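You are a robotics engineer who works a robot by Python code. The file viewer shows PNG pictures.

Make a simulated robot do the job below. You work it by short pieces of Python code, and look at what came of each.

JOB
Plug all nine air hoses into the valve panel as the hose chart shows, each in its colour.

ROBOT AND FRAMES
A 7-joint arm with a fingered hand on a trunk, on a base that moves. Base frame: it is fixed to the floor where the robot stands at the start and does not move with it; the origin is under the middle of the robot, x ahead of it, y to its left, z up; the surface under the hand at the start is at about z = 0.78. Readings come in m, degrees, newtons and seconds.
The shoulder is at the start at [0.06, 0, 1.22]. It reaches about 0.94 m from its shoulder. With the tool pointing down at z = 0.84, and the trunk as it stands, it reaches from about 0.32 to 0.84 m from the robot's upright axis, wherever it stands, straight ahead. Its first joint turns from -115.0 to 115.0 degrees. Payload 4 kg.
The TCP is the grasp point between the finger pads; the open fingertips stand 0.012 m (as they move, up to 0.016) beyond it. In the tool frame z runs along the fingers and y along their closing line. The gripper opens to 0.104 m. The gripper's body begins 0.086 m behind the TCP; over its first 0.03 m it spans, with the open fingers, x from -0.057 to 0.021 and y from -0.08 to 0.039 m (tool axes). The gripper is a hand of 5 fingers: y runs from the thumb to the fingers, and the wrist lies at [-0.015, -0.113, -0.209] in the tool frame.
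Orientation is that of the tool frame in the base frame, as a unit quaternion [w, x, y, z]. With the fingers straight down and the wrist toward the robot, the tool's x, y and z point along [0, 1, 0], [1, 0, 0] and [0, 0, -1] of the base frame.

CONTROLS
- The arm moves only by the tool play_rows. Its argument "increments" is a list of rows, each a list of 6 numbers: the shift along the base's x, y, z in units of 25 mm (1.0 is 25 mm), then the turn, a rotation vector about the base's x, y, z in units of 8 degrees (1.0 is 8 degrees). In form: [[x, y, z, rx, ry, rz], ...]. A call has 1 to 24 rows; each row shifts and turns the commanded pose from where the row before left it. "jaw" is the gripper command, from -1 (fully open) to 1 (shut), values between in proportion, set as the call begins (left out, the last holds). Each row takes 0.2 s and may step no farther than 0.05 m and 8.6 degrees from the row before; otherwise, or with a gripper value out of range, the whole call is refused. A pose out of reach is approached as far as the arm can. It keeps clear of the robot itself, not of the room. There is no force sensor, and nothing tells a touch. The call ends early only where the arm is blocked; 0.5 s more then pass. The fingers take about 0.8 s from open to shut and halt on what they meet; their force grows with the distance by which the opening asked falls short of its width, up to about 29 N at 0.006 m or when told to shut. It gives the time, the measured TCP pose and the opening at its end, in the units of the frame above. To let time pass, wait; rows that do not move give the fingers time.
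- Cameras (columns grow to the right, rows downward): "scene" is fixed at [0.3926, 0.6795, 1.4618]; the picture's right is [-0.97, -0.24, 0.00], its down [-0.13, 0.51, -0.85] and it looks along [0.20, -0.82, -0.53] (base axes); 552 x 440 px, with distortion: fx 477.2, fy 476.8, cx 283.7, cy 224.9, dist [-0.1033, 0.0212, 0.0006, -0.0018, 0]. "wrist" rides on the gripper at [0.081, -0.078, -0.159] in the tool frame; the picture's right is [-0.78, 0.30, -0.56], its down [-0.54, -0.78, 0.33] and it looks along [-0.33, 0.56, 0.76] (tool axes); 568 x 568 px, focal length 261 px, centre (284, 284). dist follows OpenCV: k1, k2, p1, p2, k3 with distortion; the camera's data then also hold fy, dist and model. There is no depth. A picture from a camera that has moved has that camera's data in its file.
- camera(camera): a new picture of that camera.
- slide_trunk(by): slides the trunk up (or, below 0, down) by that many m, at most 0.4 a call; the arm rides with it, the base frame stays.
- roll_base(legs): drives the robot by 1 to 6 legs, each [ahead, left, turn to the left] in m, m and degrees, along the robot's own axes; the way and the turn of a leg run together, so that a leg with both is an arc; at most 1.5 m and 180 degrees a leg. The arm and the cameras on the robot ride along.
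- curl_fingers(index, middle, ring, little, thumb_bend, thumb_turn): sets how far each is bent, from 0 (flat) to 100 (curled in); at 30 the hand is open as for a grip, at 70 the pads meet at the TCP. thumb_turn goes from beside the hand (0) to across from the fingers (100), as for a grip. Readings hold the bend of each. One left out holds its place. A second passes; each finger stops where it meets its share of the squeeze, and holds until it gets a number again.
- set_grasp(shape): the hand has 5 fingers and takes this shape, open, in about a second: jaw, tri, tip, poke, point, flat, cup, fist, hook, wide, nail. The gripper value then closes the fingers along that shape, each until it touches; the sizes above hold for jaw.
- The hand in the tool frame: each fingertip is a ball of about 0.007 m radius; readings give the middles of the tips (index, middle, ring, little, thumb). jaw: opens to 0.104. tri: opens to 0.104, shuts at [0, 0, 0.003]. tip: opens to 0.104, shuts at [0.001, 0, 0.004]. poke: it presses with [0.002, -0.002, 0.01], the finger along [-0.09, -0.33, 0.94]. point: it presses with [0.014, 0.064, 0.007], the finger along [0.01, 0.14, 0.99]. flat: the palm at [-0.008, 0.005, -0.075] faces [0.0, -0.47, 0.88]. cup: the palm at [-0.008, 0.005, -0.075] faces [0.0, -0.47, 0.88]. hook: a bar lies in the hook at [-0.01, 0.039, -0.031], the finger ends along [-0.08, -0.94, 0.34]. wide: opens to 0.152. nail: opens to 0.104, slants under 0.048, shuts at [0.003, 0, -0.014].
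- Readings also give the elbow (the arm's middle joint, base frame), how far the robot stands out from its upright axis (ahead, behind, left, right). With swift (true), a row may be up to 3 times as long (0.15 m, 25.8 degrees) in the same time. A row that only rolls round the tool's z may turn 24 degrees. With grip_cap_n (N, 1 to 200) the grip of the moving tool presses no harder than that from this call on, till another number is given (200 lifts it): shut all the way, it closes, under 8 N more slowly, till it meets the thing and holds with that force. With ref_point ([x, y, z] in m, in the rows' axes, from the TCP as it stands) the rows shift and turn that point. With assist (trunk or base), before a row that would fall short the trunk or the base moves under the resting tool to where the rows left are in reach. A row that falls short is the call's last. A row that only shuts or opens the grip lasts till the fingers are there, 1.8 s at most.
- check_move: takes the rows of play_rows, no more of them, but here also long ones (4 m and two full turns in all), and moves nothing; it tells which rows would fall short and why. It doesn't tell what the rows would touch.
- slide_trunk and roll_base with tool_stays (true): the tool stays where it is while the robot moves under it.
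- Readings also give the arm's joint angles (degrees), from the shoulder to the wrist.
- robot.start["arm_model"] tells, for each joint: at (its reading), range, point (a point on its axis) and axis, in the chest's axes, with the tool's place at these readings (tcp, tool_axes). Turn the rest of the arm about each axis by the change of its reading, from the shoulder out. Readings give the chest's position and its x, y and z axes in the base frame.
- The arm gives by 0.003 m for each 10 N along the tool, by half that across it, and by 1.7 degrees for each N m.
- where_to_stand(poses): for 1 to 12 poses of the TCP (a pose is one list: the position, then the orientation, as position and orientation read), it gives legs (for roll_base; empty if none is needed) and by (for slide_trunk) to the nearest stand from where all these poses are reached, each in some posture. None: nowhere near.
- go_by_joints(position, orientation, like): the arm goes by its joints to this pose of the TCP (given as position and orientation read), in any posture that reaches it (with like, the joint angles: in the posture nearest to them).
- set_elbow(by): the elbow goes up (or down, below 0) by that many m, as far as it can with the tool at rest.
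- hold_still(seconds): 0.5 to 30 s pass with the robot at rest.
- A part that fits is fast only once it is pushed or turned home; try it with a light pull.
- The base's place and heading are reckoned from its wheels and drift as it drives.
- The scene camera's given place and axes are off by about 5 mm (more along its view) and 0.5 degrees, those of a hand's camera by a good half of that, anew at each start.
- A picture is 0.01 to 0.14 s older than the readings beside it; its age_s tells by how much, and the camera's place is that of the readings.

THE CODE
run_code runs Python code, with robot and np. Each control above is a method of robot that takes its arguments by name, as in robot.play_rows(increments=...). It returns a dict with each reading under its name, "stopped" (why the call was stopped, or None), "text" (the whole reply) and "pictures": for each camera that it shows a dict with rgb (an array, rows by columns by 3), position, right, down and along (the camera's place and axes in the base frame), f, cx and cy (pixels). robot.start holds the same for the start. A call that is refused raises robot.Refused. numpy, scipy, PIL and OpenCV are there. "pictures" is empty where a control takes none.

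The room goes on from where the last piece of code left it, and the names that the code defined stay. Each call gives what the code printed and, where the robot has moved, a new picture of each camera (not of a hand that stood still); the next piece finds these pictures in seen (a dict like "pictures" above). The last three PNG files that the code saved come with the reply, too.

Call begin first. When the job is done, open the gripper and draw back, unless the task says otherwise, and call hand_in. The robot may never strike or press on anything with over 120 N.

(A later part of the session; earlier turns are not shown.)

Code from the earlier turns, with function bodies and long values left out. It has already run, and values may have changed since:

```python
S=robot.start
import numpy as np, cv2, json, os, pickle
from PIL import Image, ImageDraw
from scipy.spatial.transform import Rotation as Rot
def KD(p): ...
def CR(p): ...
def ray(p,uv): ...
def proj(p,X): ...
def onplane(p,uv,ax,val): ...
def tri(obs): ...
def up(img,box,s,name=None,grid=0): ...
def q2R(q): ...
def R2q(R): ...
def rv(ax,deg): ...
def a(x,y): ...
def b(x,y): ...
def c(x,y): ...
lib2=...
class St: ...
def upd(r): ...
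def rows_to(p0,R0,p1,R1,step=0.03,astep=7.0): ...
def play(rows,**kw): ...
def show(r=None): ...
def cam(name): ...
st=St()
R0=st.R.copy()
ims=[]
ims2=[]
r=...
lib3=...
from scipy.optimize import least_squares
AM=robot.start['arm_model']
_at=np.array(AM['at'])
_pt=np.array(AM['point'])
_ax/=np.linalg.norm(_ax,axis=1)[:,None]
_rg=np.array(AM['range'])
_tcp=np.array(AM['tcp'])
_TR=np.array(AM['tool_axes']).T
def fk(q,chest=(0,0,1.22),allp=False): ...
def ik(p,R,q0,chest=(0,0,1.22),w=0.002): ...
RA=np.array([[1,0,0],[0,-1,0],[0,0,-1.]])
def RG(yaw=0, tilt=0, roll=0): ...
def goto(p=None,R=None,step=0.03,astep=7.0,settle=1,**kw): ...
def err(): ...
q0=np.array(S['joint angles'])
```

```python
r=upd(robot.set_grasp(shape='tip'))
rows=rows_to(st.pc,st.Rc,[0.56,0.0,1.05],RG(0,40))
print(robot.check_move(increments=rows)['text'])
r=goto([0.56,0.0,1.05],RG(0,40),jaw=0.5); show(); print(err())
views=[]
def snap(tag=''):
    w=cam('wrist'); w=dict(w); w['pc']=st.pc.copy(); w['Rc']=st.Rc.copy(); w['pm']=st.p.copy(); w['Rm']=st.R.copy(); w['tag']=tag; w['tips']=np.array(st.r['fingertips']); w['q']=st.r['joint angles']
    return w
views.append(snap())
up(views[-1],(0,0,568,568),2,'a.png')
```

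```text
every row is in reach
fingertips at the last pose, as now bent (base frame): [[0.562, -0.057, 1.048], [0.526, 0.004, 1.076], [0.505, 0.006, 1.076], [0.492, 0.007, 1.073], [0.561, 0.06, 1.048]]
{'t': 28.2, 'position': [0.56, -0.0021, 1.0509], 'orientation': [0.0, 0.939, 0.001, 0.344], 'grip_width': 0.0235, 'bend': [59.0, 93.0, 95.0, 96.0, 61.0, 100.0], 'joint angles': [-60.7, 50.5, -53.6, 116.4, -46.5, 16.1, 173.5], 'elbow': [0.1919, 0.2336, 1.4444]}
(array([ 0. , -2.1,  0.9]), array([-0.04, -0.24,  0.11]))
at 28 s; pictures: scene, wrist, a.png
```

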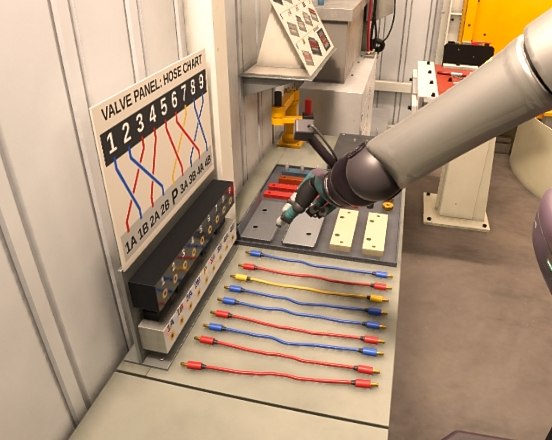

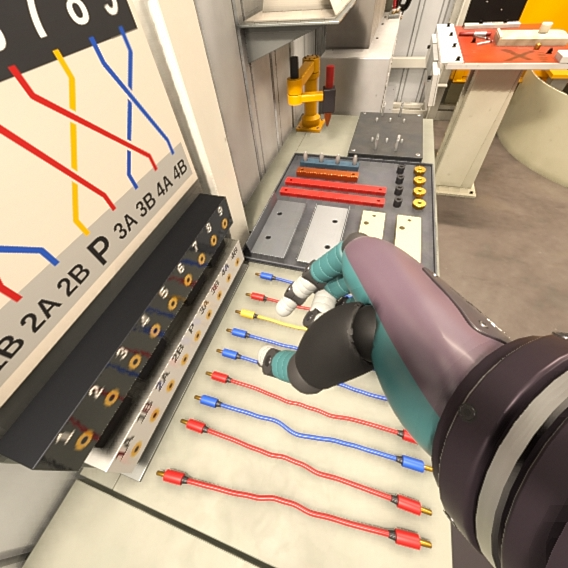

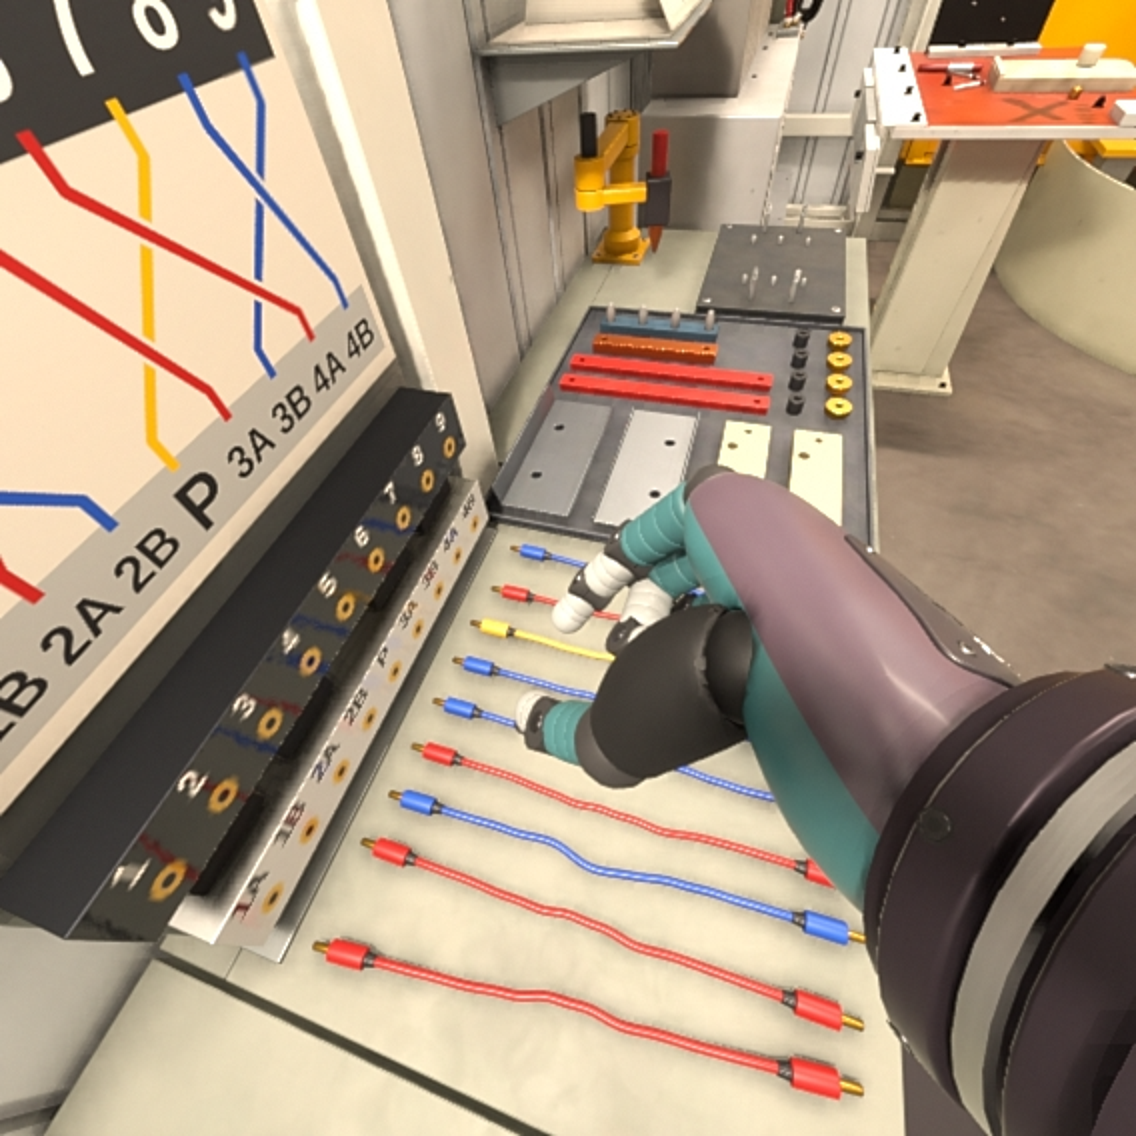

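```python
rng=np.random.default_rng(0)
def sols(p,R,cz=1.22,n=14):
    out=[]
    for k in range(n):
        q0=_rg[:,0]+(_rg[:,1]-_rg[:,0])*rng.uniform(.15,.85,7)
        q,e=ik(np.array(p),R,q0,(0,0,cz),w=0.02)
        if e<0.01 and not any(np.abs(q-o).max()<25 for o in out): out.append(q)
    return out
for nm,p,R in [('survey',[0.62,0,1.0],RG(0,30)),('bot',[0.72,-0.05,0.835],RG(0,30)),('near',[0.42,-0.05,0.79],RG(180,30)),('mid',[0.52,-0.05,0.9],RG(90,30))]:
    for q in sols(p,R): print(nm,np.round(q),fk(q,(0,0,1.22),True)[2][3])
for p in ([0.64,0,1.0],[0.70,0,0.85]):
    print(robot.check_move(increments=rows_to(st.pc,st.Rc,p,RG(0,30)))['text'])
```

```text
survey [-60.  77. -71.  98.  45.  30.  90.] [0.2297 0.295  1.2967]
survey [ -64.   96.  -87.   98. -106.  -46. -105.] [0.2137 0.3111 1.1844]
survey [  4.  50.  25.  98.  93. -59.  -3.] [ 0.3263 -0.0192  1.4456]
bot [  8.  81.  25.  66.  80. -56.  -8.] [ 0.402  -0.0469  1.2736]
bot [-40. 103. -70.  66.  54.  31. 100.] [0.32   0.2197 1.1441]
near [  -2.   87.  -33.   72. -118.  -85.   46.] [0.4085 0.0116 1.2382]
near [ 43.  89.  38.  72. -18.  67. -92.] [ 0.316  -0.2387  1.2241]
near [ 57. 108.  69.  72. 123. -81. 108.] [ 0.2411 -0.279   1.1102]
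mid [ 27.  57.   1. 108. -75. -39.  64.] [ 0.321  -0.1329  1.4113]
mid [  25.   57.   -1.  108.  106.   41. -115.] [ 0.3259 -0.1228  1.4113]
mid [ 66.  74.  48. 108. -35.  -0.  -6.] [ 0.1973 -0.3078  1.3167]
every row is in reach
fingertips at the last pose, as now bent (base frame): [[0.642, -0.02, 0.996], [0.609, 0.004, 1.036], [0.59, 0.006, 1.036], [0.577, 0.007, 1.035], [0.642, 0.021, 0.997]]
every row is in reach
fingertips at the last pose, as now bent (base frame): [[0.702, -0.02, 0.847], [0.669, 0.004, 0.886], [0.651, 0.006, 0.886], [0.637, 0.007, 0.885], [0.702, 0.021, 0.847]]
at 28 s; pictures: scene, wrist
```

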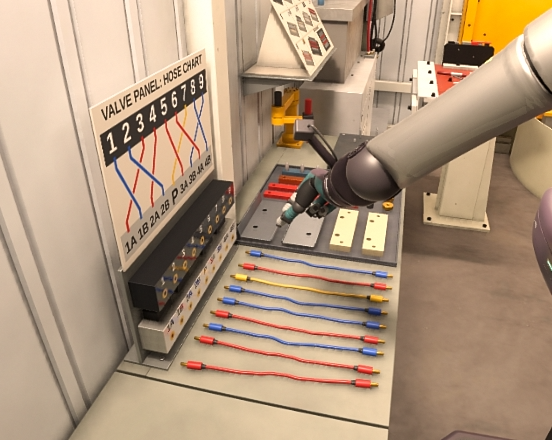

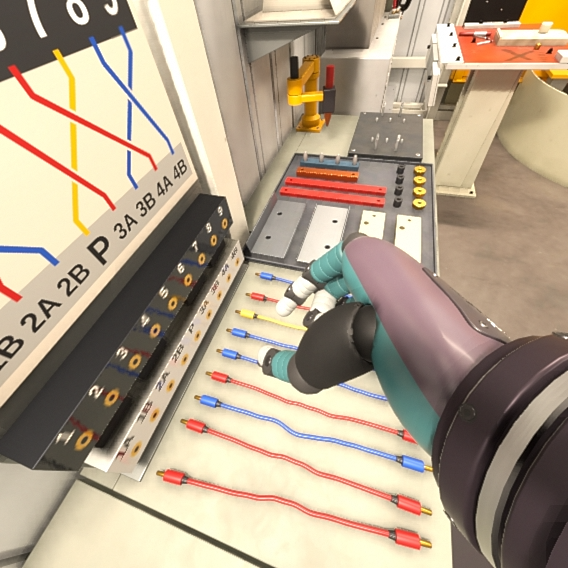

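```python
goto([0.52,0,1.08],RG(0,30))
q,e=ik(np.array([0.52,0,1.08]),RG(0,30),np.array([4,50,25,98,93,-59,-3.])); print(q,e)
r=upd(robot.go_by_joints(position=[0.52,0,1.08],orientation=R2q(RG(0,30)),like=[float(v) for v in q])); print(r['text']); print(err())
for p,R in [([0.62,0.02,0.98],RG(0,30)),([0.62,-0.12,0.92],RG(0,45)),([0.62,0.08,0.90],RG(15,50))]:
    r=goto(p,R,settle=3); show(); print(err()); views.append(snap())
for i in (1,2,3): up(views[i],(0,0,568,568),2,'abc'[i-1]+'.png')
```

```text
[ 12.1495  30.946   36.3443 117.4637  98.5225 -62.8579  -2.1443] 6.008207629566406e-06
t: 33.5
position: [0.5206, -0.0015, 1.0801]
orientation: [0.001, 0.966, -0.001, 0.259]
grip_width: 0.0235
shape: tip
bend: [59.0, 93.0, 95.0, 96.0, 61.0, 100.0]
fingertips: [[0.0003, 0.0203, 0.0041], [-0.0095, -0.0041, -0.0467], [-0.0251, -0.0065, -0.0556], [-0.0379, -0.0083, -0.0628], [0.0003, -0.0211, 0.0026]]
joint angles: [11.6, 30.0, 35.2, 118.0, 99.1, -62.0, -2.2]
elbow: [0.2322, -0.0325, 1.5227]
trunk travel left (down, up): [-0.8, 0.19]
robot x, y, heading: [-0.0007, -0.0005, 0.1]
stands out: [0.532, 0.276, 0.276, 0.276]
chest position: [0.0017, -0.0001, 1.2206]
chest axes: [[1.0, 0.0, -0.0013], [0.0, 1.0, -0.0006], [0.0013, 0.0006, 1.0]]
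(array([ 0.6, -1.5,  0.1]), array([-0.08, -0.02, -0.14]))
{'t': 35.2, 'position': [0.6208, 0.0191, 0.9785], 'orientation': [0.002, 0.966, -0.001, 0.259], 'grip_width': 0.0235, 'bend': [59.0, 93.0, 95.0, 96.0, 61.0, 100.0], 'joint angles': [4.2, 53.9, 28.2, 96.7, 89.8, -63.0, -0.1], 'elbow': [0.3405, -0.0226, 1.4263]}
(array([ 0.8, -0.9, -1.5]), array([-0.19, -0.02, -0.17]))
{'t': 37.5, 'position': [0.6197, -0.1209, 0.9192], 'orientation': [0.0, 0.925, -0.002, 0.379], 'grip_width': 0.0235, 'bend': [59.0, 93.0, 95.0, 96.0, 61.0, 100.0], 'joint angles': [14.9, 61.6, 16.4, 103.8, 53.1, -55.1, 32.9], 'elbow': [0.3541, -0.0796, 1.3854]}
(array([-0.3, -0.9, -0.8]), array([ 0.09,  0.44, -0.21]))
{'t': 40.3, 'position': [0.6209, 0.081, 0.9002], 'orientation': [-0.055, 0.899, 0.12, 0.418], 'grip_width': 0.0235, 'bend': [59.0, 93.0, 95.0, 96.0, 61.0, 100.0], 'joint angles': [-2.4, 68.8, 22.4, 102.4, 49.8, -66.7, 38.5], 'elbow': [0.3871, 0.015, 1.3455]}
(array([0.9, 1. , 0.2]), array([-0.11,  0.11,  0.17]))
at 40 s; pictures: scene, wrist, a.png, b.png, c.png
```

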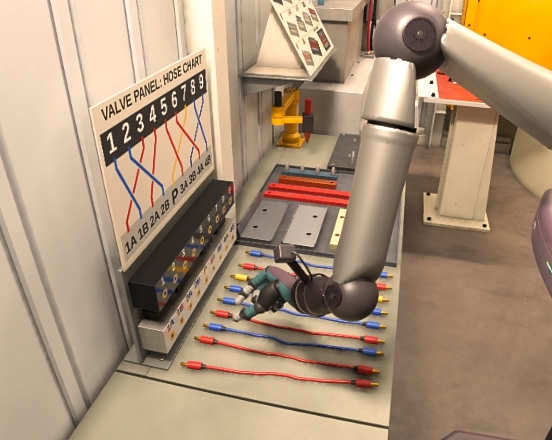

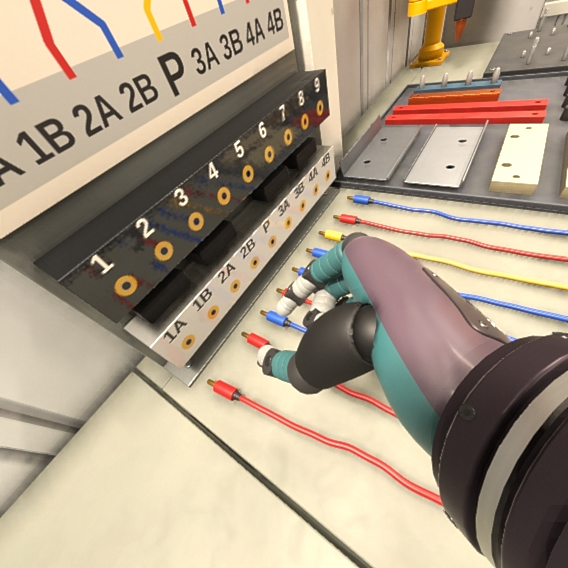

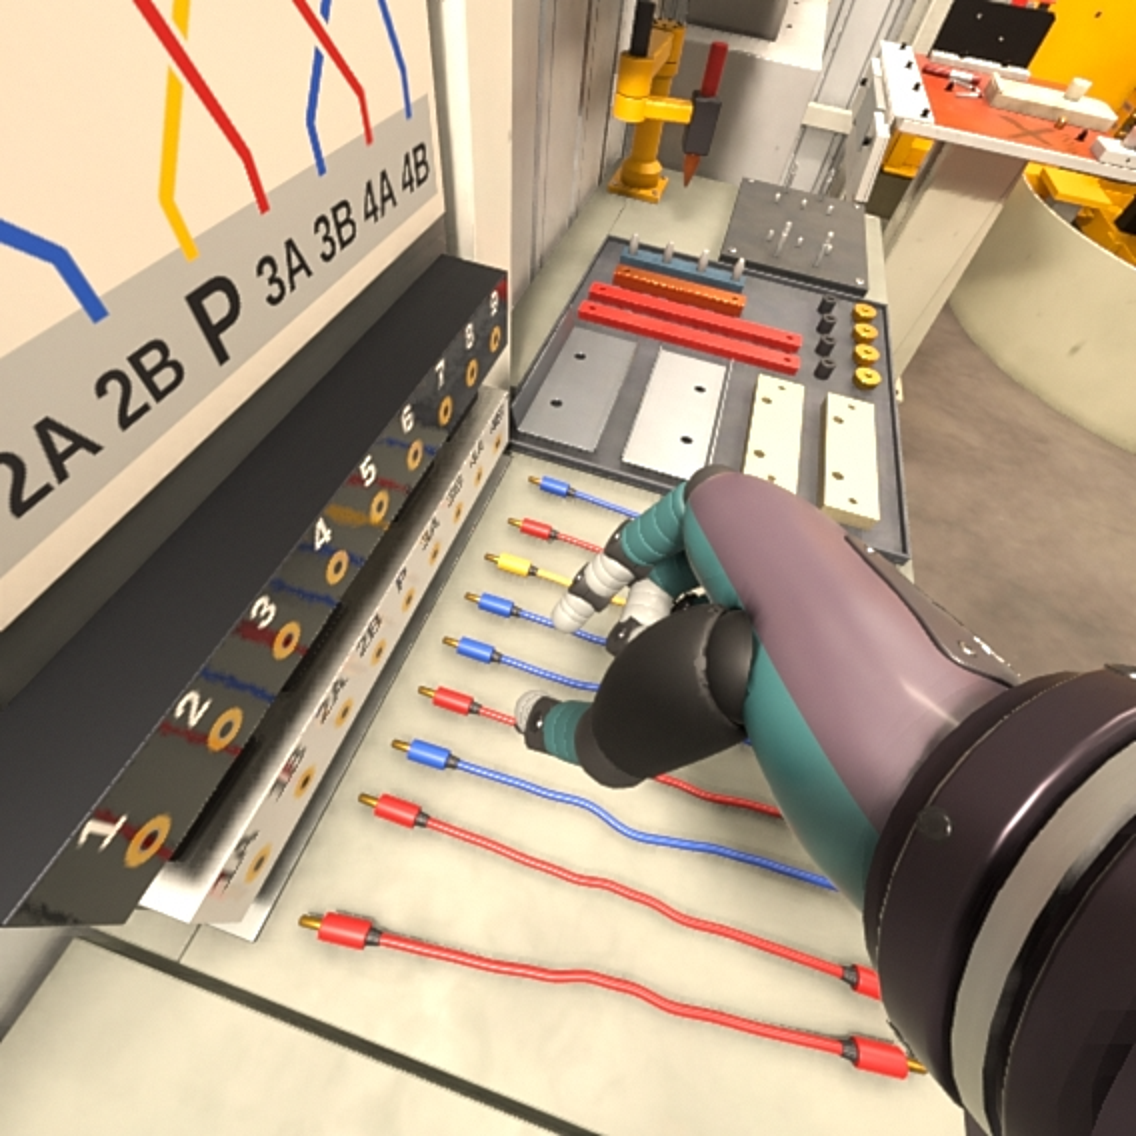

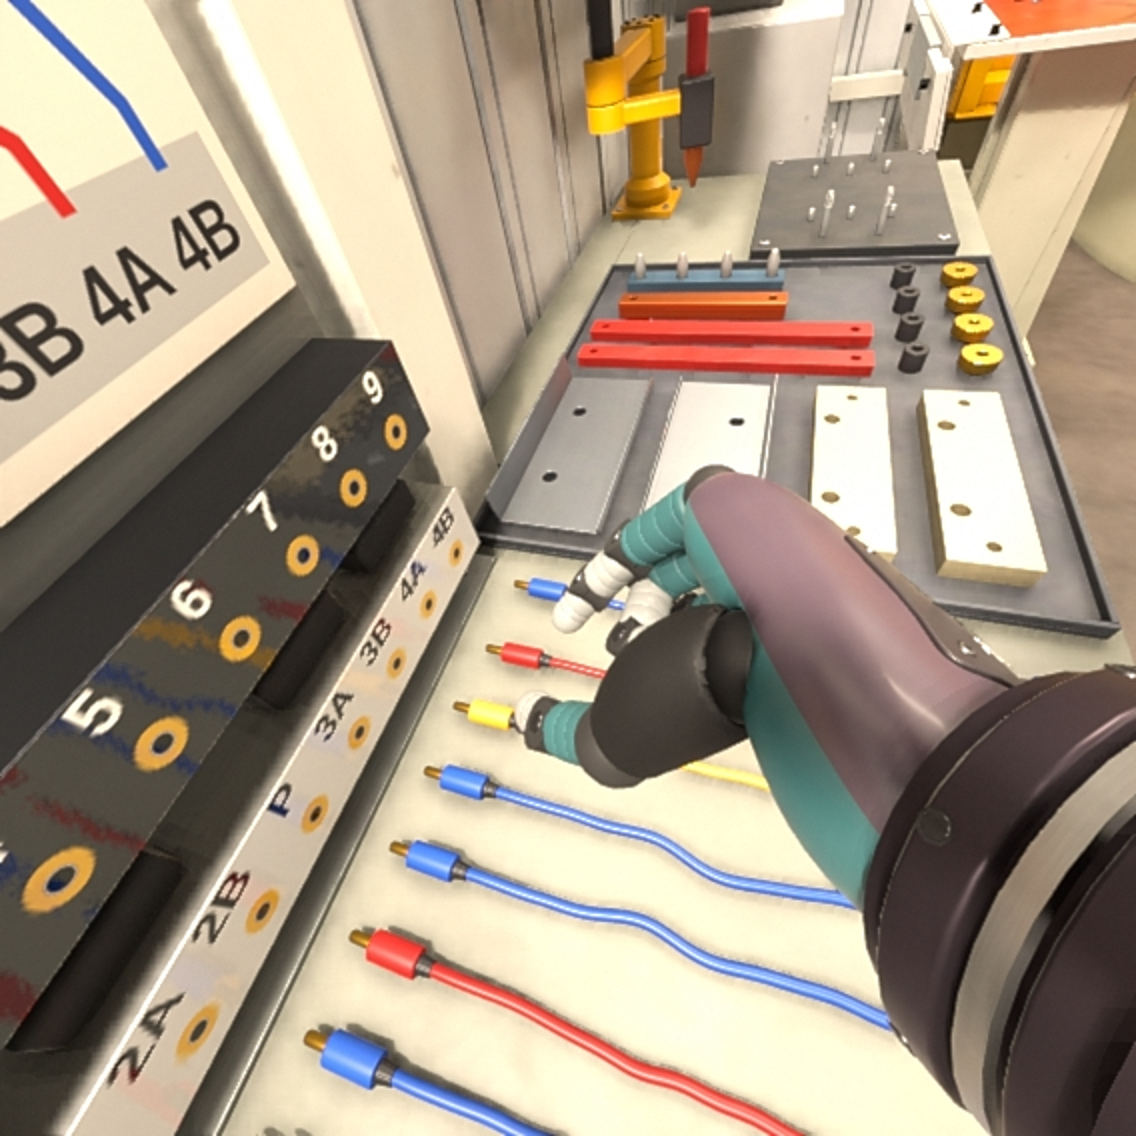

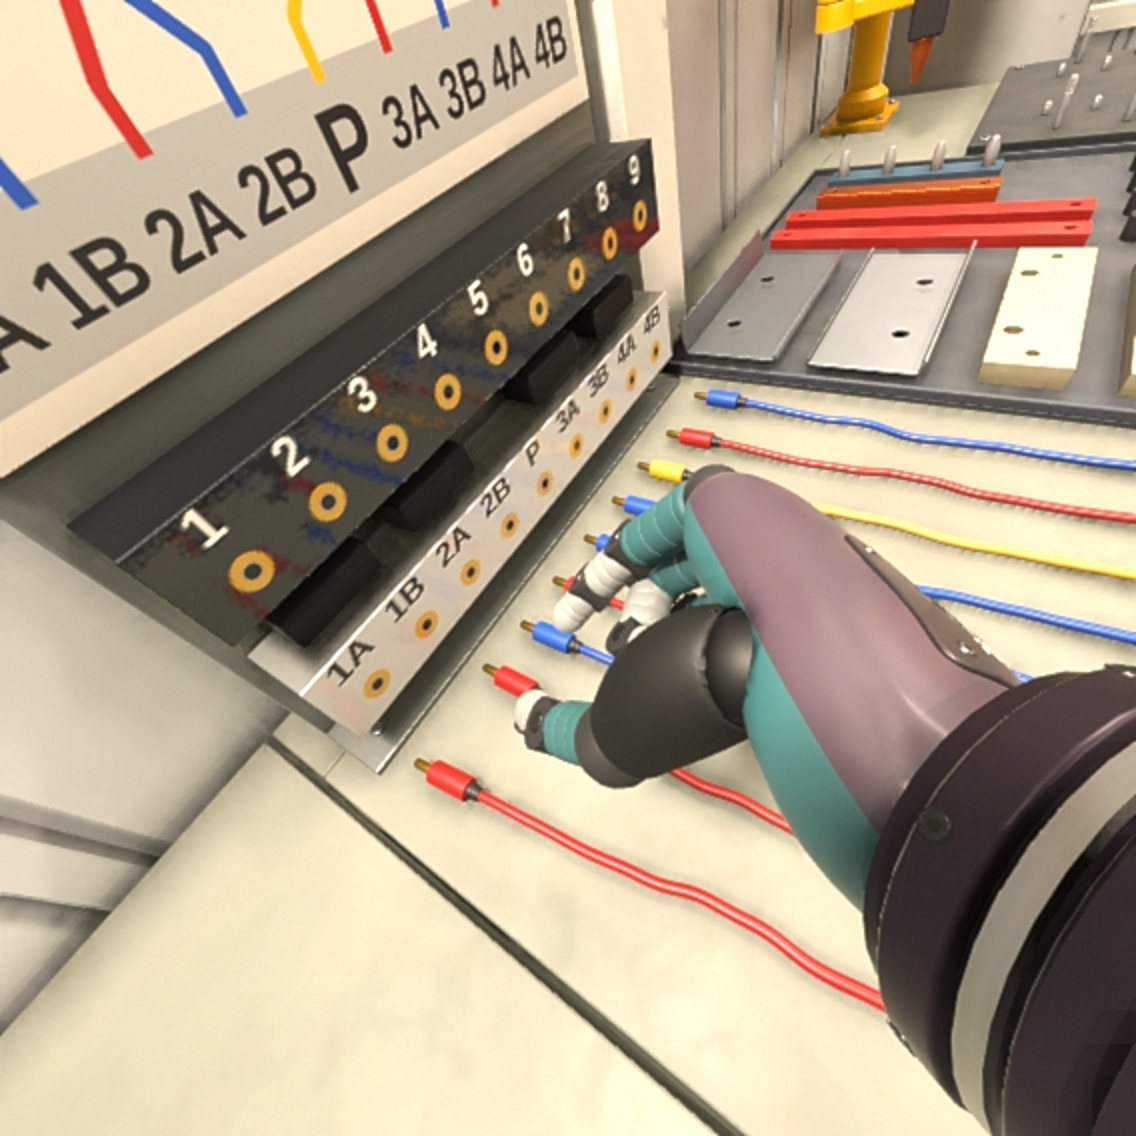

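```python
for p,R in [([0.66,0.10,0.86],RG(0,35)),([0.66,0.0,0.86],RG(0,50)),([0.66,-0.10,0.86],RG(10,35)),([0.66,-0.18,0.95],RG(0,40,-20)),([0.62,-0.12,0.90],RG(35,35)),([0.60,-0.10,0.88],RG(60,20)),([0.58,-0.05,0.88],RG(90,0)),([0.60,0.0,0.90],RG(60,30,15)),([0.64,0.02,0.95],RG(30,40,-25)),([0.66,0.05,0.94],RG(0,50,-20))]:
    r=goto(p,R,settle=3); print(r['joint angles'],r['chest position'],err()); views.append(snap())
Image.fromarray(np.vstack([np.hstack([v['rgb'] for v in views[4:7]]),np.hstack([v['rgb'] for v in views[7:10]])])).save('a.png')
Image.fromarray(np.vstack([np.hstack([v['rgb'] for v in views[10:12]]),np.hstack([v['rgb'] for v in views[12:14]])])).save('b.png')
```

```text
[-6.1, 76.9, 28.5, 76.7, 80.8, -68.1, 9.1] [0.0025, 0.0014, 1.2186] (array([ 0.8,  1.3, -0.5]), array([ 0.03,  0.2 , -0.11]))
[0.5, 76.4, 19.5, 88.4, 59.0, -65.1, 36.1] [0.0017, 0.0008, 1.22] (array([-0.1,  0.5, -1.2]), array([-0.26,  0.1 ,  0.01]))
[12.1, 69.1, 13.6, 91.5, 55.3, -44.0, 17.5] [0.0032, 0.0002, 1.2193] (array([-0.7, -0.5,  1.5]), array([-0.06,  0.05,  0.09]))
[8.4, 63.9, 7.3, 93.1, 60.9, -60.7, 15.4] [0.0032, 0.0002, 1.2193] (array([-0.8,  0.5,  1. ]), array([ 0.03, -0.04, -0.03]))
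[26.5, 60.4, 13.6, 104.7, 10.7, -34.4, 30.4] [0.0029, -0.0002, 1.2193] (array([ 0.4,  0.5, -0.9]), array([ 0.2 , -0.1 ,  0.08]))
[25.2, 59.3, 10.8, 102.3, -5.3, -21.3, 19.4] [0.0029, -0.0002, 1.2193] (array([-0.9, -0.3, -0.4]), array([-0.26,  0.06, -0.12]))
[11.6, 55.5, 2.9, 104.3, -14.3, -16.9, 4.3] [0.003, 0.0001, 1.2193] (array([-0.4,  0.4, -0.2]), array([-0.  , -0.16,  0.  ]))
[26.9, 58.4, 22.2, 100.7, -1.0, -6.8, 24.7] [0.003, -0.0001, 1.2193] (array([ 1.7, -0.4, -0.1]), array([-0.06, -0.02,  0.05]))
[-6.5, 62.9, 8.2, 106.1, 41.4, -68.8, 24.1] [0.0026, 0.0012, 1.2198] (array([ 0.4, -0.7,  0.1]), array([-0.16, -0.05,  0.1 ]))
[-12.1, 72.3, 17.3, 85.5, 70.9, -81.2, 20.6] [0.0028, 0.0016, 1.2198] (array([ 0.4,  1.2, -0.8]), array([0.02, 0.31, 0.03]))
at 59 s; pictures: scene, wrist, a.png, b.png
```

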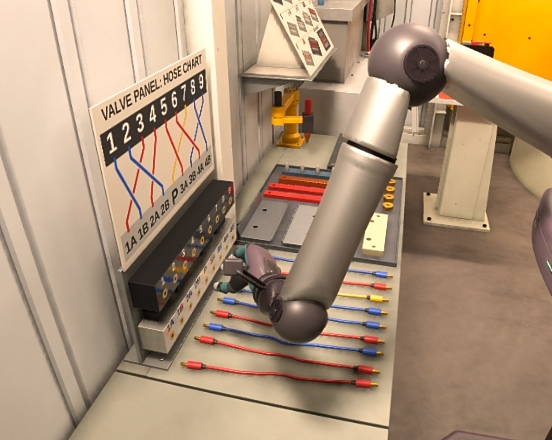

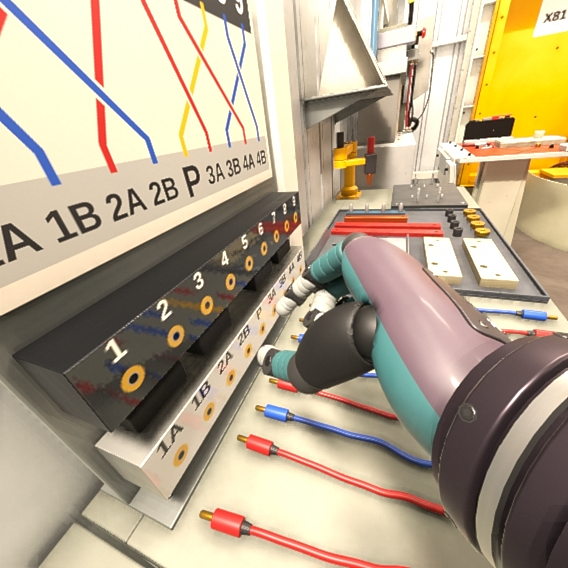

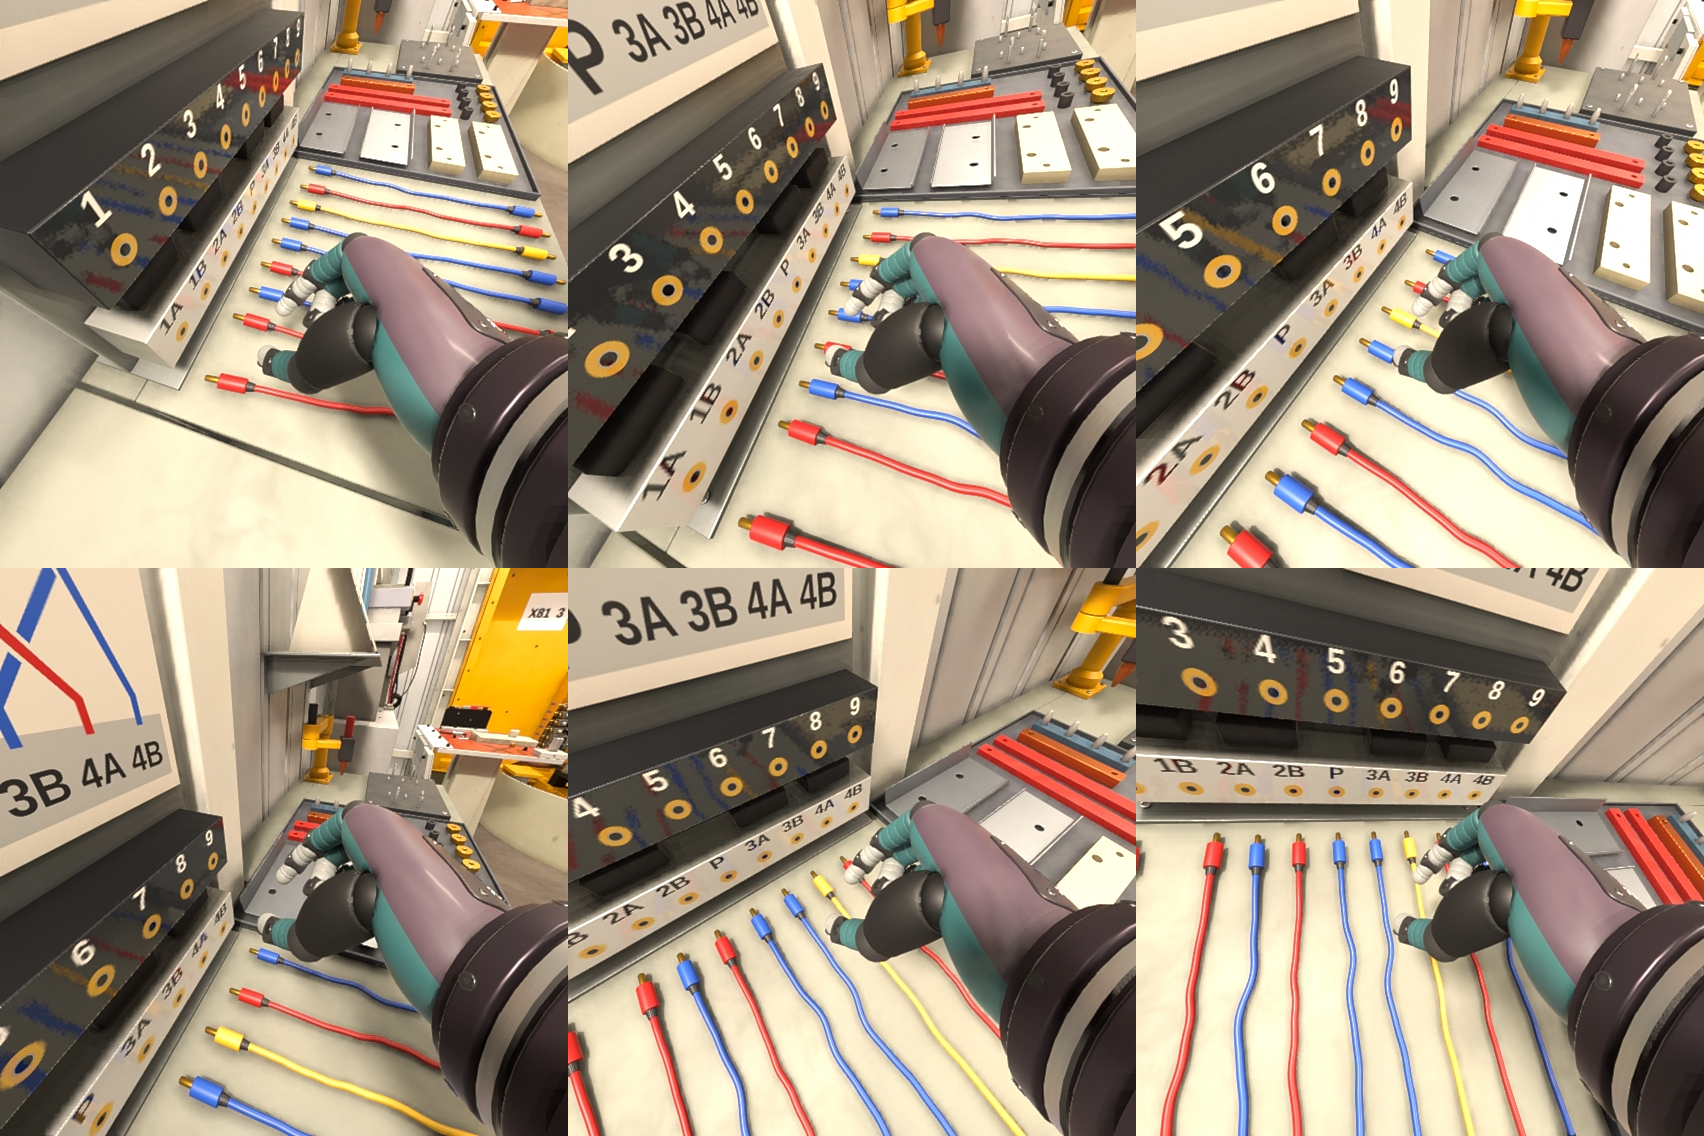

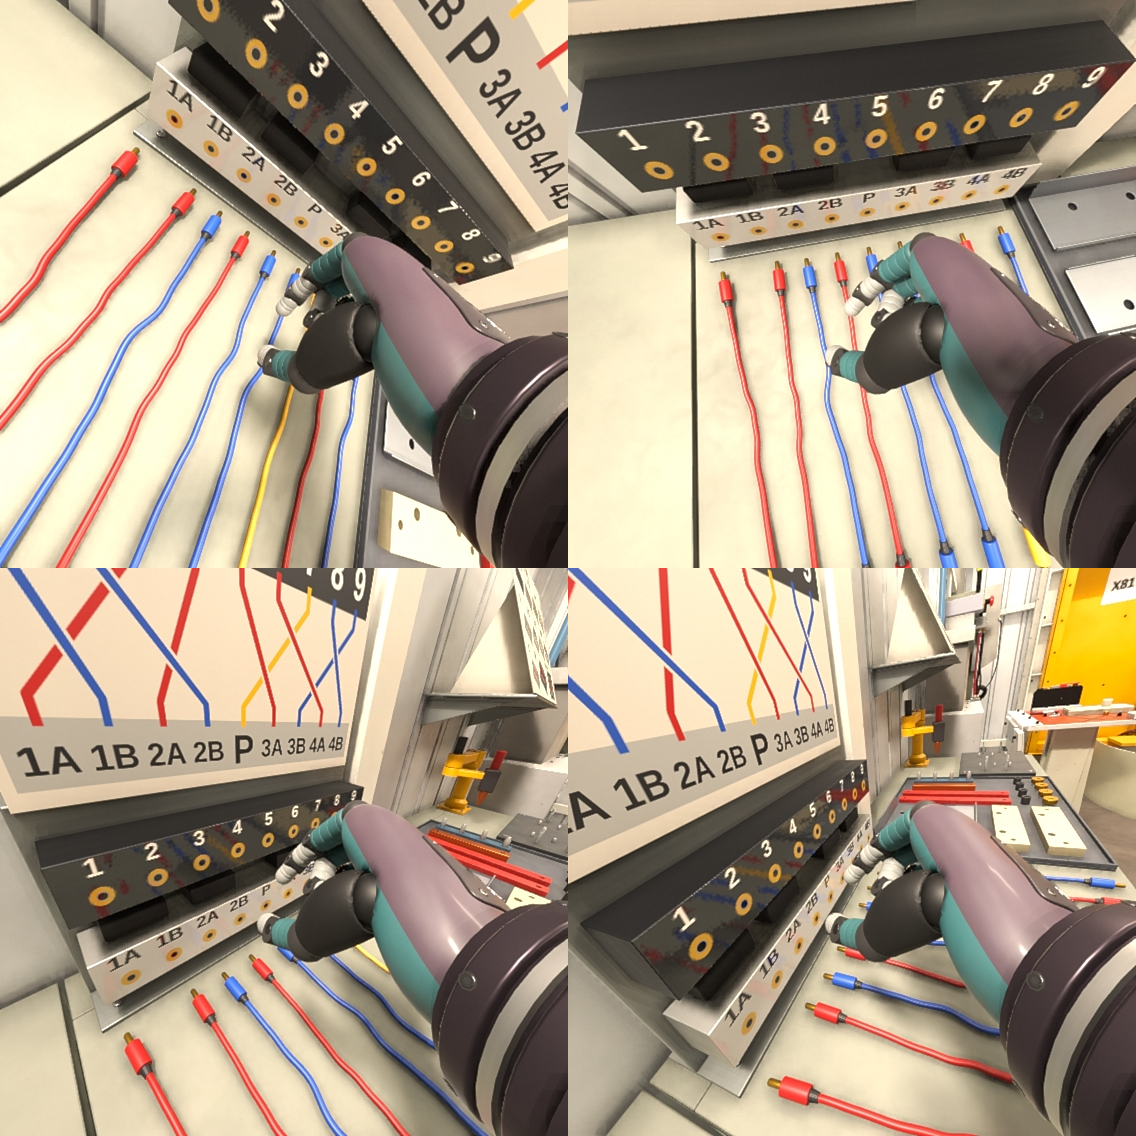

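```python
lib4=r'''
from scipy import ndimage as ndi
def patch(v,C,e1,e2,half=0.02,res=0.00025):
    n=int(round(half/res)); g=np.arange(-n,n+1)*res
    A,B=np.meshgrid(g,g); X=np.array(C)+A[...,None]*np.array(e1)+B[...,None]*np.array(e2)
    uv=proj(v,X.reshape(-1,3)).reshape(2*n+1,2*n+1,2).astype(np.float32)
    im=cv2.remap(v['rgb'].astype(np.float32),uv[...,0],uv[...,1],cv2.INTER_CUBIC,borderValue=(0,0,0))
    return im,uv
def ringT(res=0.00025,ro=0.0078,ri=0.003,half=0.0105):
    n=int(round(half/res)); g=np.arange(-n,n+1)*res; r=np.hypot(*np.meshgrid(g,g))
    return ndi.gaussian_filter(((r<ro)&(r>ri)).astype(np.float32),2.5)
def findring(v,C,half=0.02,res=0.00025):
    Xc=(np.array(C)-v['position'])@CR(v)
    if Xc[2]<0.03: return None
    u=proj(v,C); H,W=v['rgb'].shape[:2]
    if not(12<u[0]<W-12 and 12<u[1]<H-12): return None
    im,uv=patch(v,C,[0,-1,0],[0,0,-1],half,res)
    f=(0.5*im[...,0]+0.5*im[...,1]-im[...,2]).astype(np.float32)
    T=ringT(res); m=cv2.matchTemplate(f,T,cv2.TM_CCOEFF_NORMED)
    j,i=np.unravel_index(m.argmax(),m.shape)
    if not(0<j<m.shape[0]-1 and 0<i<m.shape[1]-1): return None
    di=0.5*(m[j,i-1]-m[j,i+1])/(m[j,i-1]-2*m[j,i]+m[j,i+1]); dj=0.5*(m[j-1,i]-m[j+1,i])/(m[j-1,i]-2*m[j,i]+m[j+1,i])
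    o=(m.shape[0]-1)/2
    X=np.array(C)+np.array([0,-(i+di-o)*res,-(j+dj-o)*res])
    return proj(v,X),float(m.max()),X
'''
open('lib4.py','w').write(lib4); exec(lib4)
PORT0={(row,k):np.array([0.744,0.120-0.042*k,0.935 if row=='t' else 0.8345]) for row in 'tb' for k in range(9)}
obs=[]
for vi,v in enumerate(views):
    s=''
    for key,C in PORT0.items():
        o=findring(v,C,half=0.024)
        if o and o[1]>0.75: obs.append((vi,key,o[0],o[1])); s+=' %s%d(%.1f,%.1f)'%(key[0],key[1]+1,*(o[2]-C)[1:]*1000)
    print(vi,s)
# nominal mount from the reported data
Ts=np.array([v['Rm'].T@(v['position']-v['pm']) for v in views]); Rs=Rot.from_matrix([v['Rm'].T@CR(v) for v in views])
t0=Ts.mean(0); Rm0=Rs.mean().as_matrix(); print(t0,Ts.std(0),np.degrees((Rs*Rs.mean().inv()).as_rotvec().std(0)))
Ts=np.array([v['Rc'].T@(v['position']-v['pc']) for v in views]); print(Ts.mean(0),Ts.std(0))
up(patch(views[9],PORT0[('t',3)],[0,-1,0],[0,0,-1],0.03,0.0001)[0].clip(0,255).astype(np.uint8),(0,0,601,601),1,'a.png',grid=50)
```

```text
0  t1(-7.8,0.8) t2(-7.9,1.2) t3(-8.3,1.5) t4(-8.6,1.7) t5(-9.1,2.1) t6(-8.3,2.2) t7(-9.3,2.7) t8(-8.7,2.9) t9(-9.1,2.9) b1(-8.1,1.9) b2(-8.5,2.1) b3(-8.3,2.5) b4(-8.2,2.8) b5(-8.5,2.9) b6(-8.7,3.5) b7(-8.9,3.7) b8(-8.8,4.0) b9(-8.7,4.1)
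1  t1(-6.8,-2.8) t2(-7.3,-2.6) t3(-8.0,-2.3) t4(-8.3,-2.3) t6(-9.6,-2.0) t7(-10.6,-1.7) t8(-10.9,-1.4) t9(-11.7,-1.3) b1(-7.1,-2.5) b2(-7.7,-2.1) b3(-8.0,-2.0) b4(-8.6,-1.8) b5(-9.1,-1.4) b6(-9.6,-1.2) b7(-10.2,-1.0) b8(-10.1,-0.8)
2  t4(-6.7,1.4) t5(-7.0,1.5) t6(-7.2,1.6) t7(-7.8,1.8) t8(-8.1,1.8) t9(-8.6,2.0) b3(-6.8,1.8) b4(-7.2,1.9) b5(-7.3,1.7) b6(-7.5,1.9) b7(-7.8,2.1) b8(-8.1,2.3) b9(-8.4,2.3)
3  t1(-7.7,0.5) t2(-8.1,0.7) t3(-8.4,0.6) t4(-8.8,0.8) t5(-9.2,0.9) t6(-9.4,1.1) t7(-10.0,1.1) t8(-10.6,1.3) t9(-10.8,0.6) b1(-7.7,0.9) b2(-7.9,0.9) b3(-8.3,1.0) b4(-8.3,0.8) b5(-8.9,1.0) b6(-8.9,1.1) b7(-9.3,1.2) b8(-10.4,1.2) b9(-10.0,1.4)
4  t1(-8.6,-0.5) t2(-9.5,-0.2) t3(-9.9,-0.2) t4(-10.4,0.0) t5(-10.9,0.2) b1(-8.7,-0.7) b2(-9.3,-0.4) b3(-9.7,0.0) b4(-9.7,0.3) b5(-9.7,0.5) b7(-10.4,1.0) b8(-10.1,1.2)
5  t2(-6.4,1.0) t3(-6.8,1.3) t4(-7.4,1.2) t5(-8.1,1.5) t6(-8.7,1.4) t7(-9.4,1.6) t8(-9.9,1.4) t9(-10.6,1.9) b1(-6.0,1.2) b2(-6.7,1.3) b3(-7.1,1.1) b4(-7.4,1.3) b5(-7.7,1.1) b6(-8.0,1.5) b7(-8.5,1.4) b8(-9.6,1.6) b9(-9.5,1.7)
6  t6(-8.0,-1.0) t7(-9.1,-0.9) t8(-10.0,-0.7) t9(-11.3,-0.3) b3(-6.2,-1.8) b4(-7.1,-1.7) b5(-7.4,-1.6) b6(-8.2,-1.6) b7(-9.2,-1.6) b8(-9.8,-1.6) b9(-10.7,-1.5)
7  t6(-7.4,-0.7) t7(-8.4,-0.7) t8(-9.1,-0.6) t9(-9.9,-0.7) b6(-7.1,-1.4) b7(-8.2,-1.3) b8(-8.8,-1.1) b9(-9.5,-1.0)
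8  t4(-5.9,1.5) t5(-6.1,1.5) t6(-6.8,1.7) t7(-6.7,1.6) t8(-6.8,1.7) t9(-7.1,1.9) b2(-5.8,2.0) b3(-5.9,2.1) b4(-6.3,2.1) b5(-6.2,2.0) b6(-6.5,2.0) b7(-6.3,2.4) b8(-6.6,2.5) b9(-6.7,2.5)
9  t3(-3.9,0.7) t4(-4.3,0.9) t5(-4.5,0.9) t6(-4.8,0.8) t7(-5.1,0.9) t8(-5.2,0.9) t9(-5.5,1.0) b2(-3.7,1.1) b3(-3.7,1.1) b4(-4.2,1.1) b6(-4.7,1.0) b7(-4.7,1.1) b8(-4.7,1.1) b9(-4.9,1.2)
10  t2(-3.2,0.4) t3(-3.2,0.3) t4(-3.7,0.1) t5(-3.7,-0.0) t6(-3.8,-0.2) t7(-4.0,-0.4) t8(-3.9,-0.5) t9(-4.1,-0.6) b1(-2.5,0.5) b2(-2.7,0.5) b4(-2.7,0.3) b5(-3.0,0.2) b6(-3.2,0.3)
11  t1(-2.8,1.0) t2(-3.0,0.9) t3(-2.7,0.8) t4(-3.0,0.7) t5(-3.3,0.7) t6(-3.1,0.3) t7(-3.6,0.3) t8(-3.7,0.2) t9(-4.2,0.1) b1(-3.0,2.5) b2(-2.8,2.3) b3(-2.7,1.8) b4(-2.4,1.9) b5(-2.6,1.5) b6(-2.6,1.6) b7(-2.9,1.6) b8(-2.8,1.3) b9(-3.0,1.1)
12  t1(-5.4,2.4) t2(-6.1,2.7) t3(-6.0,2.3) t4(-6.3,2.6) t5(-6.8,2.8) t6(-6.8,3.2) t7(-7.1,4.5) b1(-5.6,2.9) b2(-5.7,3.0) b3(-6.0,3.1) b4(-6.0,3.1) b5(-6.5,3.0) b6(-6.0,3.5)
13  t1(-8.0,1.1) t2(-8.6,1.1) t3(-9.2,1.4) t4(-9.6,1.8) t5(-10.3,1.9) t6(-10.9,2.1) t7(-11.8,3.2) b1(-8.1,0.8) b2(-8.7,1.0) b3(-9.2,1.4) b4(-9.5,1.6) b5(-9.8,1.5)
[ 0.0816 -0.0781 -0.161 ] [0.001  0.0008 0.0008] [0.0901 0.0701 0.0731]
[ 0.0818 -0.0781 -0.1606] [0.0011 0.0007 0.0008]
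at 59 s; pictures: a.png
```

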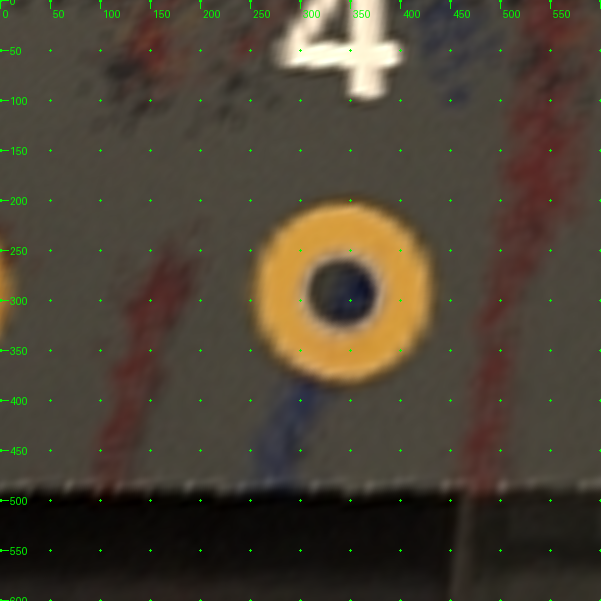

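```python
def ringT(res=0.00025,ro=0.0086,ri=0.0036,half=0.0115):
    n=int(round(half/res)); g=np.arange(-n,n+1)*res; r=np.hypot(*np.meshgrid(g,g))
    return ndi.gaussian_filter(((r<ro)&(r>ri)).astype(np.float32),2.5)
def toolpose(v):
    Rt=CR(v)@Rm0.T; pt=v['position']-Rt@t0
    R=Rot.from_matrix([Rt,v['Rm']]).mean(weights=[1,1]).as_matrix()
    return (pt+v['pm']+v['pc'])/3,R
TP=[toolpose(v) for v in views]
def ports(z):
    o=z[:3]; Rp=Rot.from_rotvec(z[3:6]).as_matrix()
    return {(row,k):o+Rp@np.array([0 if row=='t' else z[8],-z[6]*(k-4),0 if row=='t' else -z[7]]) for row in 'tb' for k in range(9)}
def mkcam(p,R,tc,Rc,f=261.,cx=284.,cy=284.):
    M=R@Rc; return dict(position=p+R@tc,right=M[:,0],down=M[:,1],along=M[:,2],f=f,cx=cx,cy=cy)
def res(x,obs):
    P=ports(x[:9]); tc=t0+x[9:12]; Rc=Rm0@Rot.from_rotvec(x[12:15]).as_matrix(); out=[]
    for vi in range(len(views)):
        d=x[18+6*vi:24+6*vi]; p=TP[vi][0]+d[:3]; R=Rot.from_rotvec(d[3:]).as_matrix()@TP[vi][1]
        oo=[o for o in obs if o[0]==vi]
        Xc=(np.array([P[o[1]] for o in oo])-(p+R@tc))@(R@Rc)
        uv=Xc[:,:2]/Xc[:,2:]*(261+x[15])+284+x[16:18]
        out+=list(((uv-np.array([o[2] for o in oo]))/0.2).ravel())
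    n=len(out)
    out+=list((x[18:].reshape(-1,6)/np.array([.0005]*3+[np.radians(.06)]*3)).ravel())+list(x[9:12]/0.004)+list(x[12:15]/0.008)+[x[15]/1.0,x[16]/.7,x[17]/.7]
    res.n=n
    return np.array(out)
x=np.r_[0.748,-0.052,0.934,0,0,0,0.042,0.1,0,np.zeros(9+6*len(views))]
for it in range(2):
    s=least_squares(res,x,args=(obs,),loss='soft_l1',x_scale='jac'); x=s.x
    print(x[:9],x[9:12]*1000,np.degrees(x[12:15]),x[15:18],'rms px',np.sqrt(np.mean(s.fun[:res.n]**2))*.2)
    cov=np.linalg.inv(s.jac.T@s.jac); print('sd',np.sqrt(np.diag(cov))[:18]*1000)
    PORT=ports(x[:9]); TC=t0+x[9:12]; RC=Rm0@Rot.from_rotvec(x[12:15]).as_matrix(); FC=(261+x[15],284+x[16],284+x[17])
    obs=[];cviews=[]
    for vi,v in enumerate(views):
        d=x[18+6*vi:24+6*vi]; c_=mkcam(TP[vi][0]+d[:3],Rot.from_rotvec(d[3:]).as_matrix()@TP[vi][1],TC,RC,*FC); c_['rgb']=v['rgb']; cviews.append(c_)
        for key,C in PORT.items():
            o=findring(c_,C,half=0.015)
            if o and o[1]>0.8: obs.append((vi,key,o[0],o[1]))
print(np.c_[x[18:].reshape(-1,6)[:,:3]*1000,np.degrees(x[18:].reshape(-1,6)[:,3:])].round(2))
for k in PORT: print(k,PORT[k])
```

```text
[ 0.7402 -0.0525  0.9354 -0.0007 -0.0064 -0.0008  0.042   0.1    -0.0006] [-0.9115 -1.9175  0.1206] [-0.1452  0.0934 -0.0916] [ 0.1806 -0.4973 -0.6965] rms px 0.1315975898708741
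sd [      0.4147       0.437        0.6843    1846.0786 4733044.7628    1710.0231       0.0722    2780.2387  473441.3087       0.5038       0.4779       0.6893
       1.0175       1.1563       1.3857     242.5307     262.6025     314.1303]
[ 0.7402 -0.0526  0.9353 -0.0005  0.0001 -0.0008  0.042   0.1     0.    ] [-1.0195 -1.8898  0.1046] [-0.1743  0.0862 -0.0871] [ 0.1724 -0.4319 -0.5307] rms px 0.09527760210136892
sd [      0.4115       0.4312       0.6772    1615.835  4003338.5045     944.8836       0.0718     189.5765  400394.0026       0.4985       0.4681       0.6763
       0.9681       1.1298       1.3441     227.1468     251.6535     294.8144]
[[-0.17  0.27 -0.37  0.02  0.02 -0.08]
 [-0.12 -0.45  0.62  0.05 -0.   -0.02]
 [ 0.39 -0.42 -0.15 -0.04 -0.02  0.03]
 [ 0.11  0.58 -0.05 -0.01 -0.01 -0.  ]
 [-0.07  0.04  0.22 -0.04  0.01  0.  ]
 [-0.31 -0.41  0.07  0.04  0.02  0.  ]
 [-0.13 -0.03 -0.18  0.02  0.01  0.07]
 [-0.02 -0.08  0.16 -0.04  0.    0.06]
 [-0.03  0.44 -0.03  0.01 -0.01 -0.04]
 [ 0.35  0.31  0.04  0.02 -0.03 -0.01]
 [-0.14 -0.11  0.11 -0.03  0.01 -0.  ]
 [-0.08 -0.49  0.13 -0.   -0.    0.  ]
 [ 0.24  0.24 -0.11  0.   -0.    0.01]
 [ 0.08  0.08 -0.36  0.01 -0.   -0.02]]
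('t', 0) [0.7404 0.1153 0.9352]
('t', 1) [0.7403 0.0733 0.9353]
('t', 2) [0.7403 0.0313 0.9353]
('t', 3) [ 0.7403 -0.0106  0.9353]
('t', 4) [ 0.7402 -0.0526  0.9353]
('t', 5) [ 0.7402 -0.0946  0.9353]
('t', 6) [ 0.7402 -0.1365  0.9354]
('t', 7) [ 0.7401 -0.1785  0.9354]
('t', 8) [ 0.7401 -0.2205  0.9354]
('b', 0) [0.7404 0.1152 0.8352]
('b', 1) [0.7404 0.0733 0.8352]
('b', 2) [0.7403 0.0313 0.8353]
('b', 3) [ 0.7403 -0.0107  0.8353]
('b', 4) [ 0.7403 -0.0526  0.8353]
('b', 5) [ 0.7402 -0.0946  0.8353]
('b', 6) [ 0.7402 -0.1366  0.8353]
('b', 7) [ 0.7402 -0.1785  0.8354]
('b', 8) [ 0.7401 -0.2205  0.8354]
at 59 s; pictures: none, as the robot has not moved
```

```python
def fixcam(v):
    p,R=toolpose(v); c_=mkcam(p,R,TC,RC,*FC); c_['rgb']=v['rgb']; c_['tp']=p; c_['tR']=R; c_['tips']=v['tips']; return c_
ims=[]
for vi in (4,5,13,10):
    im=patch(cviews[vi],[0.69,0.132,0.787],[1,0,0],[0,-1,0],0.04,0.0001)[0].clip(0,255).astype(np.uint8)
    ims.append(np.array(up(im,(0,200,801,600),1,grid=50)))
Image.fromarray(np.vstack([np.hstack(ims[:2]),np.hstack(ims[2:])])).save('a.png')
up(cviews[5],(150,490,260,568),10,'b.png')
```

```text
at 59 s; pictures: a.png, b.png
```

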